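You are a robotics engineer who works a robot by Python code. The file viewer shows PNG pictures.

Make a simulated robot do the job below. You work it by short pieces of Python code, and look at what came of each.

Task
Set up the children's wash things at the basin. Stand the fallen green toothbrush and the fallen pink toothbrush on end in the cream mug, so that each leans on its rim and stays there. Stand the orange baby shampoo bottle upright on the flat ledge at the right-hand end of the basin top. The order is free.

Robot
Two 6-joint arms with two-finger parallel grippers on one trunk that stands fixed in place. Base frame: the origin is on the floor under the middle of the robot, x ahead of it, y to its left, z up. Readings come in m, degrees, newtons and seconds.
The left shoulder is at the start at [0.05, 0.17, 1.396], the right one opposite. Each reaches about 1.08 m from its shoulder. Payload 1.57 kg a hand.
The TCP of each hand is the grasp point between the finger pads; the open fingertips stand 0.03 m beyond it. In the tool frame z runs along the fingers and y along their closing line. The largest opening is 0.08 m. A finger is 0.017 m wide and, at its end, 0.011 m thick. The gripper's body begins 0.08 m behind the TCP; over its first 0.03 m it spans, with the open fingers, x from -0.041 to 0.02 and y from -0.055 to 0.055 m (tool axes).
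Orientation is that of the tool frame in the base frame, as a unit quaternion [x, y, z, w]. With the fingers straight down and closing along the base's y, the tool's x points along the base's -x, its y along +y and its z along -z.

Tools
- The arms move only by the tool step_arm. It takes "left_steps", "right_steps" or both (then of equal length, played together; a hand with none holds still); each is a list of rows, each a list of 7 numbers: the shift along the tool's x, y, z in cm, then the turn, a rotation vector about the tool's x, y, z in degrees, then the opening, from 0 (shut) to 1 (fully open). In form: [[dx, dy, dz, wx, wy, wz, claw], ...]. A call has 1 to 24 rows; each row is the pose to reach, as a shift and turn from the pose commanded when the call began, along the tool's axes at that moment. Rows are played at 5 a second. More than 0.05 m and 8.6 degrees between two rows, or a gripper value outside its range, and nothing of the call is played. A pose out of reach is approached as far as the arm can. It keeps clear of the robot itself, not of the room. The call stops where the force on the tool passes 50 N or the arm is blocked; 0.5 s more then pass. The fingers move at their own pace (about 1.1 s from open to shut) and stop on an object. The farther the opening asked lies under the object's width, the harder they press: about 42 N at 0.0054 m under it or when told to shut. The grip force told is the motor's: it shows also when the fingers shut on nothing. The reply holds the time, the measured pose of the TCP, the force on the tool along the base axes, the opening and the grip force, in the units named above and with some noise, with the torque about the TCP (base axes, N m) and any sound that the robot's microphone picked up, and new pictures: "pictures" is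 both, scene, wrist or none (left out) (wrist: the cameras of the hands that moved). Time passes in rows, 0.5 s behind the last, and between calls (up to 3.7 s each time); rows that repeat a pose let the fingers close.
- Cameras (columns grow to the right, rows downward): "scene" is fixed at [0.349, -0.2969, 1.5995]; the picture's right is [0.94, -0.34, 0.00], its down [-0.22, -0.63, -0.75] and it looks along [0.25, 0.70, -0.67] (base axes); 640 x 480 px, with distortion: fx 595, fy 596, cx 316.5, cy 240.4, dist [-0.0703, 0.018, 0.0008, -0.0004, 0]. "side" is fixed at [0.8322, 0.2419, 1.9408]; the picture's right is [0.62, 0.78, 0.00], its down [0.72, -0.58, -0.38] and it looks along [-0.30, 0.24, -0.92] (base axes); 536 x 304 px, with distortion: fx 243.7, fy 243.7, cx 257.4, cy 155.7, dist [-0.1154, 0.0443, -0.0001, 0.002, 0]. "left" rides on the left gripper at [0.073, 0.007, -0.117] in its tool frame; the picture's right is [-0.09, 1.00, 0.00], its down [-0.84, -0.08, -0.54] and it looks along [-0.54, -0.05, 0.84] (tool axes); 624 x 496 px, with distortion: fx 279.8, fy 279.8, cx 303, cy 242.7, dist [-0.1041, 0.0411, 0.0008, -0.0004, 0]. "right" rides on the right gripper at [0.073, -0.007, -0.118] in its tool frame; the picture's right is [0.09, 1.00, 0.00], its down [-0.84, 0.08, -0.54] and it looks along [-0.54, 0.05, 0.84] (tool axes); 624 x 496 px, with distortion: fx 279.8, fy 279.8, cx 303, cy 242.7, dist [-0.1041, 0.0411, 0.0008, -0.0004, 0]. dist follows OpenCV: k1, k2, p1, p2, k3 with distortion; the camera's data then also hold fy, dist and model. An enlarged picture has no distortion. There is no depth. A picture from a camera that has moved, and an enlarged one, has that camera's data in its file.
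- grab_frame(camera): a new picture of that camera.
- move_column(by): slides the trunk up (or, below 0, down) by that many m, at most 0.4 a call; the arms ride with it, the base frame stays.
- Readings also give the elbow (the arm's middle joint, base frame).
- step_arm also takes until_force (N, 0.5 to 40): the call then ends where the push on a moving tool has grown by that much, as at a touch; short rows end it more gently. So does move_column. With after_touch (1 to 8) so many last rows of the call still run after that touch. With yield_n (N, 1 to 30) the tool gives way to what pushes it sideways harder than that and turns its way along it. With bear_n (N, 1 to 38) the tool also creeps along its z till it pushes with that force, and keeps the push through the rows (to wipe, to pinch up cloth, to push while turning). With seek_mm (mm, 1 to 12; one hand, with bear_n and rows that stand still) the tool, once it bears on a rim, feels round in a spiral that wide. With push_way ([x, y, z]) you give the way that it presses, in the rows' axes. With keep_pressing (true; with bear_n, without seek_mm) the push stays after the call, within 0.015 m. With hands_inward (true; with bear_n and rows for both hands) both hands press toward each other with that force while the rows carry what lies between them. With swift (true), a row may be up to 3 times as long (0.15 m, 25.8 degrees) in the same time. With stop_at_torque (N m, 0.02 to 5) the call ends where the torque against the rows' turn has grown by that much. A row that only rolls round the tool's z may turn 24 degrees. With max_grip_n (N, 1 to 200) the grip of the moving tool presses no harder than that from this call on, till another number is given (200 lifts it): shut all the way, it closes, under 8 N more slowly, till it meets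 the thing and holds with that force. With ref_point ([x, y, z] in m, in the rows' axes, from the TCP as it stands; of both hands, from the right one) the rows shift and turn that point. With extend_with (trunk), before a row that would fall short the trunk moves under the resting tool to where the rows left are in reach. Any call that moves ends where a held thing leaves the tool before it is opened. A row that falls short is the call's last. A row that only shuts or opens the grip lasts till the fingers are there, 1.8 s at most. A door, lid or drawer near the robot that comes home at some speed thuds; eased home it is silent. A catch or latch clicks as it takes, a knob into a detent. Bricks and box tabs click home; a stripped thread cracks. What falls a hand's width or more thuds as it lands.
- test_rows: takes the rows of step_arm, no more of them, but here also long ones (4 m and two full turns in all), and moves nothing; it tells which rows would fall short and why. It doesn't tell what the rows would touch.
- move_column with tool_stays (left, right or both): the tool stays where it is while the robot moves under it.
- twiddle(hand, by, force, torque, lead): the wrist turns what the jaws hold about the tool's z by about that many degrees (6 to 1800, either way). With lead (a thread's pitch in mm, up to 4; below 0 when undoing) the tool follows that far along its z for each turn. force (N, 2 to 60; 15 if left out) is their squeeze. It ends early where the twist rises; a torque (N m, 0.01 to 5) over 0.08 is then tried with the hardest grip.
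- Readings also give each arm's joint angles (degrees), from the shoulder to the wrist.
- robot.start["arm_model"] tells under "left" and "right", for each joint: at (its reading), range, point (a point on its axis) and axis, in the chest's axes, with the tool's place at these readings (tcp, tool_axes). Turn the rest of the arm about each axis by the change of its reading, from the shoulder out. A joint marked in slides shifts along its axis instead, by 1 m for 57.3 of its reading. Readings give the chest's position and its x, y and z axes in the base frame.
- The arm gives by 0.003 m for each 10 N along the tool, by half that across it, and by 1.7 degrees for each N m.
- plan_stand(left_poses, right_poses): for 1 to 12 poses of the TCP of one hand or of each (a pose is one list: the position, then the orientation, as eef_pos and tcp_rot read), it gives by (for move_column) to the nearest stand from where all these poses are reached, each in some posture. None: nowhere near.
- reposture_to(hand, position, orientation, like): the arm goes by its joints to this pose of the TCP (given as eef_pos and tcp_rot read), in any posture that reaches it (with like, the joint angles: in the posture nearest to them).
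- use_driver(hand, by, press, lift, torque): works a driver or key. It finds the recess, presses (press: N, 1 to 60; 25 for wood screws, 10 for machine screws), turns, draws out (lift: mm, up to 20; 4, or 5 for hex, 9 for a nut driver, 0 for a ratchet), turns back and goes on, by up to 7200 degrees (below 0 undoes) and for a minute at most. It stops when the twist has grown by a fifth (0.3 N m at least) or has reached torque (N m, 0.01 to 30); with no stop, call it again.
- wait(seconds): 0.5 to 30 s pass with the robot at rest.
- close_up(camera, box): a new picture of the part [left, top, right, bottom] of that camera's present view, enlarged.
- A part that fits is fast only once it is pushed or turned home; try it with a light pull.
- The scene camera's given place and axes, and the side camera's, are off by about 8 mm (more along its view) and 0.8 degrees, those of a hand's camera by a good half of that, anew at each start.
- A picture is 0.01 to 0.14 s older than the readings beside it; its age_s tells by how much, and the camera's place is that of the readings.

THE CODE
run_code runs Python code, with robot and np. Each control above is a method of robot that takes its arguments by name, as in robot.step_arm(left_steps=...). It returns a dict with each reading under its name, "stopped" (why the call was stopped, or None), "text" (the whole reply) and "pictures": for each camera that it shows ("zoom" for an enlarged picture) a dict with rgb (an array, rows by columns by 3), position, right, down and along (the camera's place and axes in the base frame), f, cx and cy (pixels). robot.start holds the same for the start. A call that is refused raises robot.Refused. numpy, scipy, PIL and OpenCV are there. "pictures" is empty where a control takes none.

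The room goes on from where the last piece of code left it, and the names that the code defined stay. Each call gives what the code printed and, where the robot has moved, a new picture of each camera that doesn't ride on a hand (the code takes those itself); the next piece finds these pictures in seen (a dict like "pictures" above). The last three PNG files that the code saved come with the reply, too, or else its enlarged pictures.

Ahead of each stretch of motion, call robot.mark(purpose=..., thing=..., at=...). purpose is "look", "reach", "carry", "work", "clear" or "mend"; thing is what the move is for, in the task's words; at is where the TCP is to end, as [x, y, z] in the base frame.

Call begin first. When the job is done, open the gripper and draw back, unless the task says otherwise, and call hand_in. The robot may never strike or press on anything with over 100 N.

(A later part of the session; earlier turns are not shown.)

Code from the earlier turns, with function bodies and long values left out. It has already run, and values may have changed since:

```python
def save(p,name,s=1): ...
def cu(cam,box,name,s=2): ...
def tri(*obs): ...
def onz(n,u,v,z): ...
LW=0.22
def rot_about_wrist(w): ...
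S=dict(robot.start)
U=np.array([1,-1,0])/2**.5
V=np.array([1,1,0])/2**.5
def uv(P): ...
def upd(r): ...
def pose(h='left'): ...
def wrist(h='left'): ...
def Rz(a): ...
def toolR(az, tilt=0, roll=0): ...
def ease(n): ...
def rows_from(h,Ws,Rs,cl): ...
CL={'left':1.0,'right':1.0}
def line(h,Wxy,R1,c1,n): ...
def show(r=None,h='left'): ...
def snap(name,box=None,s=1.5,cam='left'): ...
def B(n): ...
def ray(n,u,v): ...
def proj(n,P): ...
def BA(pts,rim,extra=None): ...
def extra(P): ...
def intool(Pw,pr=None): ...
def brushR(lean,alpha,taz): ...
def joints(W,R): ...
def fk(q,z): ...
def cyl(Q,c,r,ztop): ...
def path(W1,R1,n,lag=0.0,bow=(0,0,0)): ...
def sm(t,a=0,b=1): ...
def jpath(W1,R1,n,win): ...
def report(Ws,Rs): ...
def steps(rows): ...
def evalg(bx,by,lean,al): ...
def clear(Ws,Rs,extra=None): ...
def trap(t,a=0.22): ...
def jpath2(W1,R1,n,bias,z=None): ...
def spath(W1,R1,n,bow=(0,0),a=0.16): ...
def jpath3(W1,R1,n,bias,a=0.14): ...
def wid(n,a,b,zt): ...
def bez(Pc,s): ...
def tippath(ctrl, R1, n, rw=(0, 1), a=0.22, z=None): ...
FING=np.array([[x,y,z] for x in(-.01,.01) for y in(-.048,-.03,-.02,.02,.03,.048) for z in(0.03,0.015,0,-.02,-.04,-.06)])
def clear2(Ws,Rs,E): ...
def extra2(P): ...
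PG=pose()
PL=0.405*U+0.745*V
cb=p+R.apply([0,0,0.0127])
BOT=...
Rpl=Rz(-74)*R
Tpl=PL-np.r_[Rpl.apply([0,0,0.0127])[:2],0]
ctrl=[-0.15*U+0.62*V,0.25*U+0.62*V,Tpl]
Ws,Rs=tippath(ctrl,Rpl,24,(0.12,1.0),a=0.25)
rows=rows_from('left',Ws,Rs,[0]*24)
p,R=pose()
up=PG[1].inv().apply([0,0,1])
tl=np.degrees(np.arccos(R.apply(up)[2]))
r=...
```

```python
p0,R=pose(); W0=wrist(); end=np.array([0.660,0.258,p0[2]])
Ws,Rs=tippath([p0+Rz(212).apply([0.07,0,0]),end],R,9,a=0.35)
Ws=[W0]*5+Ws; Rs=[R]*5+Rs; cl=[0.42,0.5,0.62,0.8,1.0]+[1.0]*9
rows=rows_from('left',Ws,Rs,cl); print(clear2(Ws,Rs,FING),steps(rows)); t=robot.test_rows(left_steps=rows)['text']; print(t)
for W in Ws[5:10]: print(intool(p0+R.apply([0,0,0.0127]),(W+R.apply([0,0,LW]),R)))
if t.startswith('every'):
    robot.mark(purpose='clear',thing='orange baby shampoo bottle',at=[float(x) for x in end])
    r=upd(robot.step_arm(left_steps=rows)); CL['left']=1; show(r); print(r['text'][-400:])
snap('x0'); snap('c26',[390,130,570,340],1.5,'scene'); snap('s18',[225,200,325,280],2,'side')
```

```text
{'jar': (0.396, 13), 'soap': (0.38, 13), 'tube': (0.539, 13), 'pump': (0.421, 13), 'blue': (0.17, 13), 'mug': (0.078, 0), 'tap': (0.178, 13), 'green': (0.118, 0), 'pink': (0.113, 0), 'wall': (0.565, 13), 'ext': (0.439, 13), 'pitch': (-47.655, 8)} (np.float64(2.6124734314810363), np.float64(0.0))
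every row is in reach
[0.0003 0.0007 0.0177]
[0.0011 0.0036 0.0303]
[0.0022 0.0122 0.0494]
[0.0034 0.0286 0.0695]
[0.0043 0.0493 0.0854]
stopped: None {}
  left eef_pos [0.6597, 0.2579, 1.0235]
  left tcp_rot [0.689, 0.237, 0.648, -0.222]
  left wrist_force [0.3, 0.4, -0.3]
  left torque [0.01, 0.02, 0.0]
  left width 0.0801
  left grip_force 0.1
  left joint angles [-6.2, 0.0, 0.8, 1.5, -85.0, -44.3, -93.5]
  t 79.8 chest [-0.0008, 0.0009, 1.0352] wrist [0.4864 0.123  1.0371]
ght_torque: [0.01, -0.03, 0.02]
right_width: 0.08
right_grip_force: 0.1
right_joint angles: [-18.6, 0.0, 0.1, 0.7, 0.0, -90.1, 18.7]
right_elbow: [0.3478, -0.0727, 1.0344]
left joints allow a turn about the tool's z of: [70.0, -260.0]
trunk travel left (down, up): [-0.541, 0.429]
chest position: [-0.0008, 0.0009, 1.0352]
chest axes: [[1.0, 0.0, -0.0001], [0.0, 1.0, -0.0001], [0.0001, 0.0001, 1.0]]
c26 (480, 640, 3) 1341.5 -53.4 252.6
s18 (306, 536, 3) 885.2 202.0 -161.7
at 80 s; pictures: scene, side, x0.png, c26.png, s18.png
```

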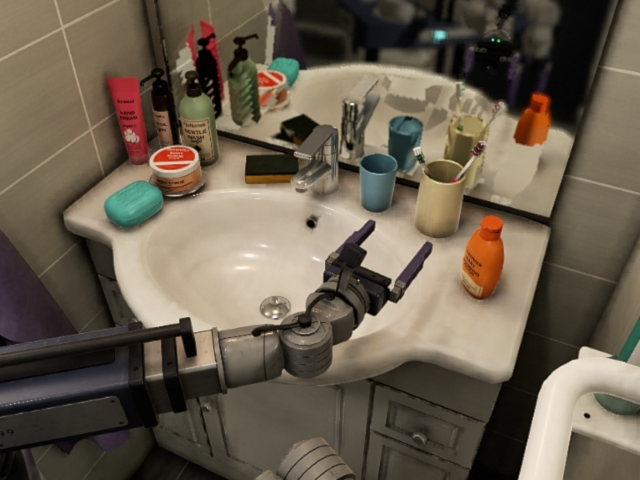

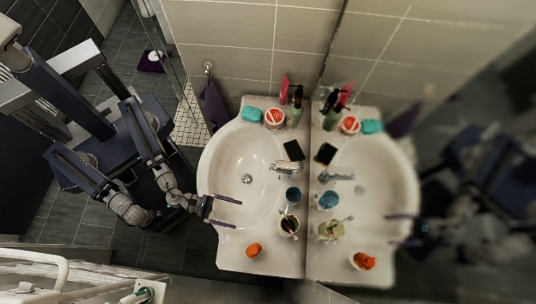

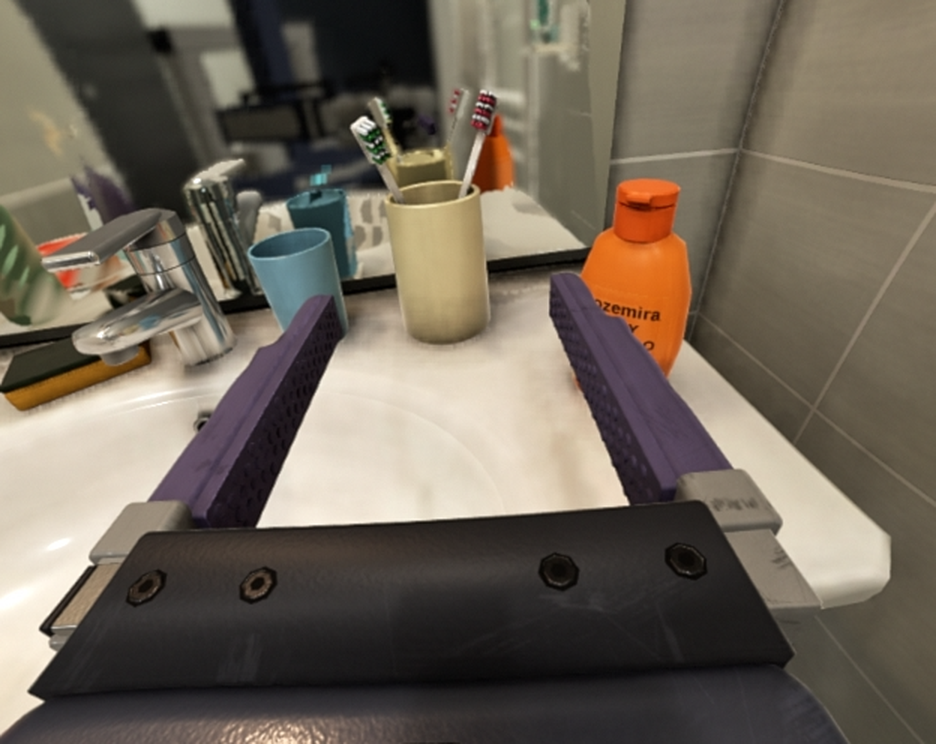

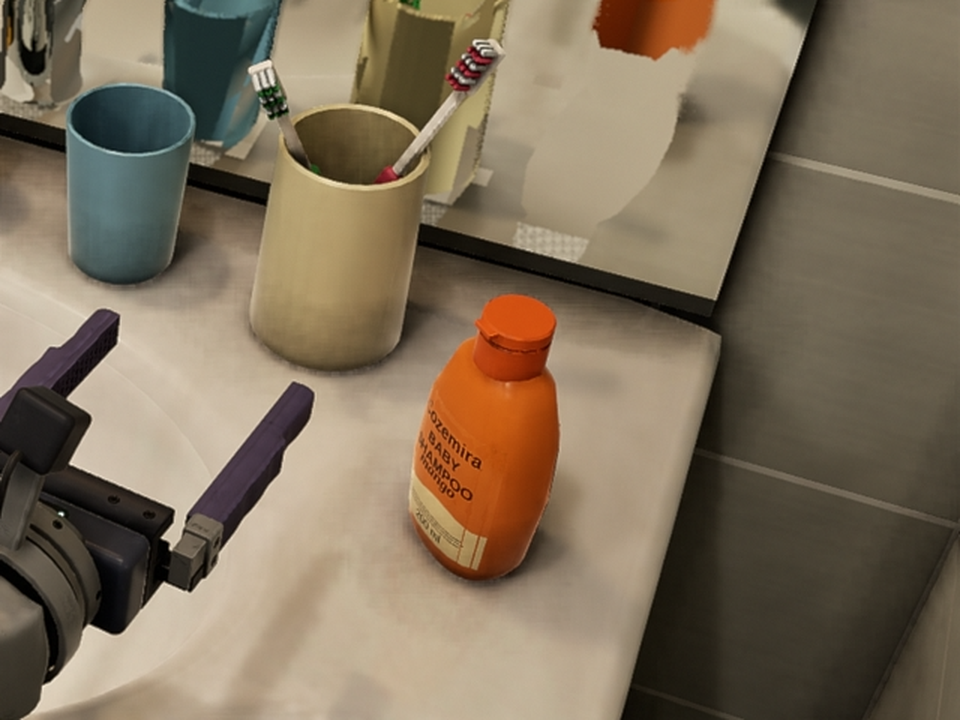

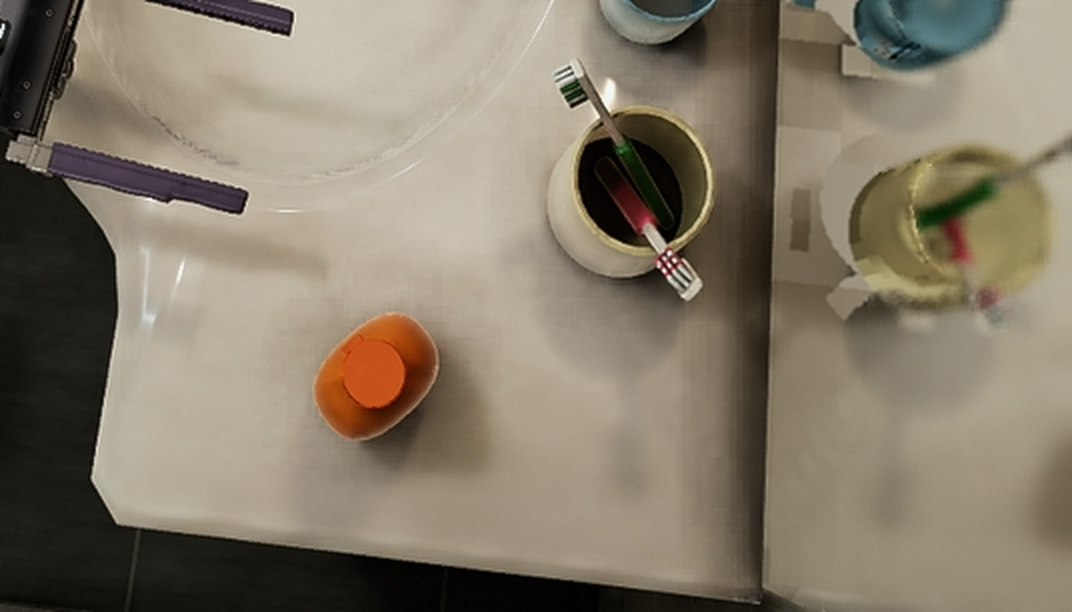

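```python
snap('y1',[225,50,345,160]); snap('s19',[265,205,315,250],2,'side'); snap('c27',[50,70,230,240],1.5,'scene')
print(uv(tri(('c26',519,316),('s18',375,372))[0]))
```

```text
y1 (497, 624, 3) 1164.8 390.7 844.4
s19 (306, 536, 3) 1592.0 51.3 -323.9
c27 (480, 640, 3) 1649.5 816.6 481.1
[0.4047 0.7456 1.0375]
at 80 s; pictures: y1.png, s19.png, c27.png
```

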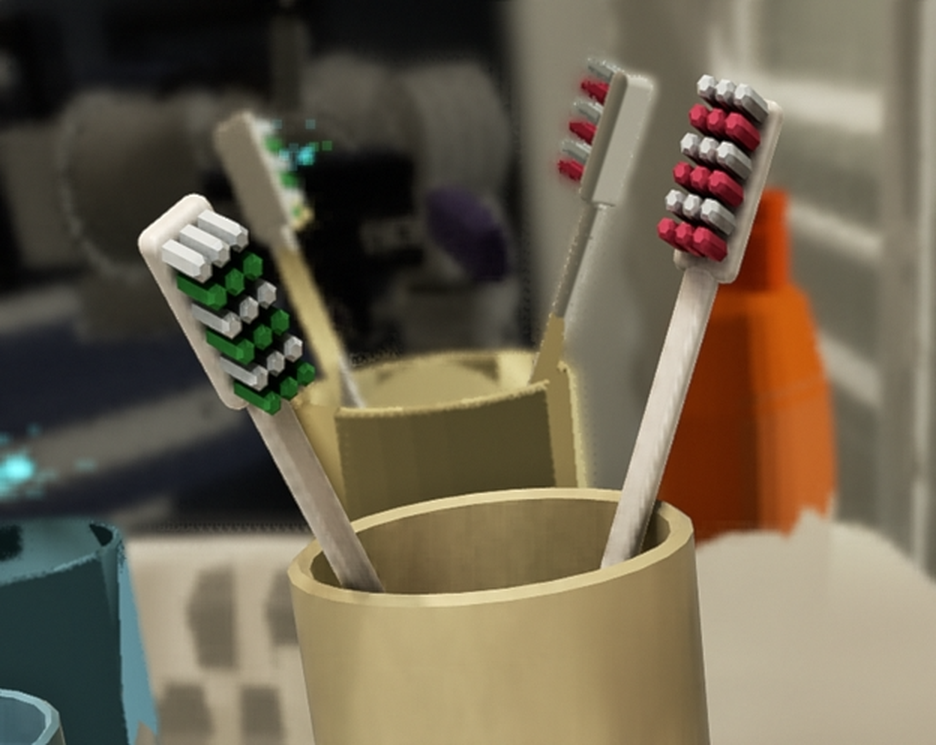

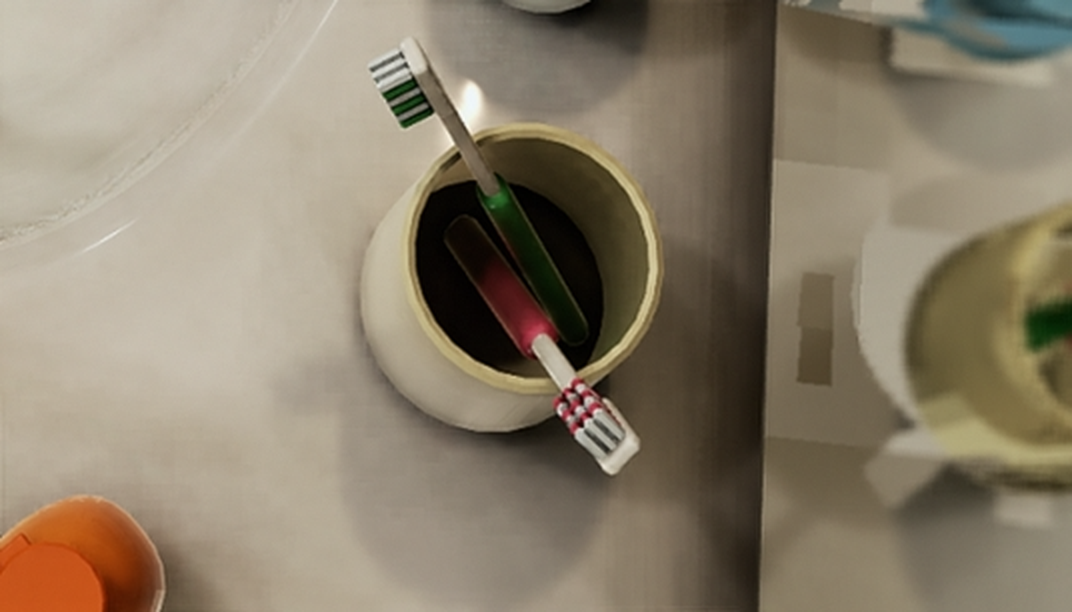

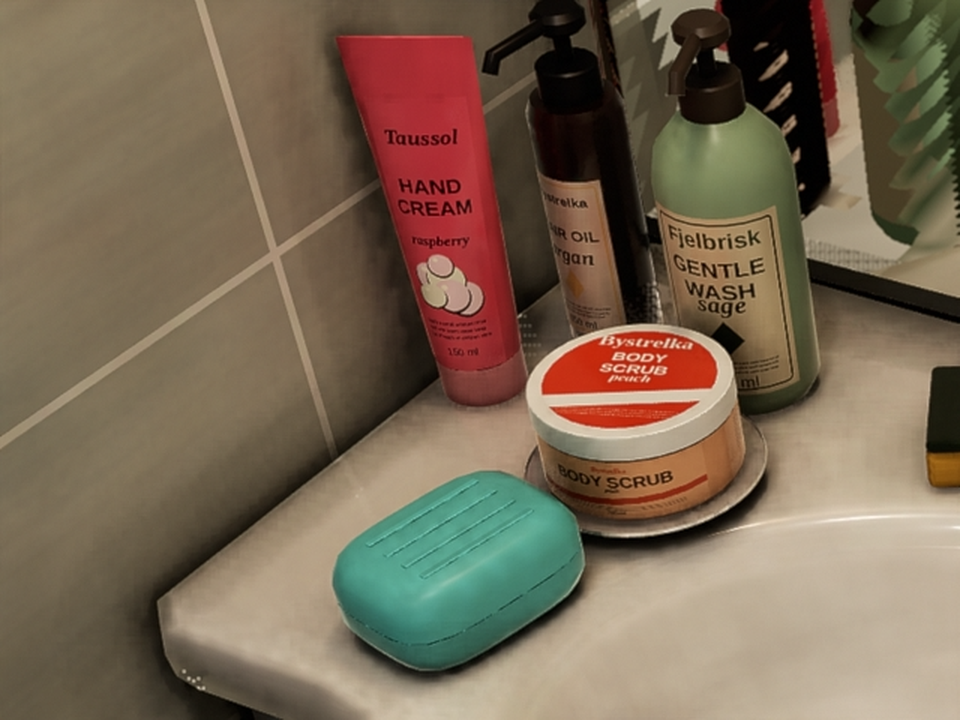

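Request:
hand_in()

```text
Handed in.
```

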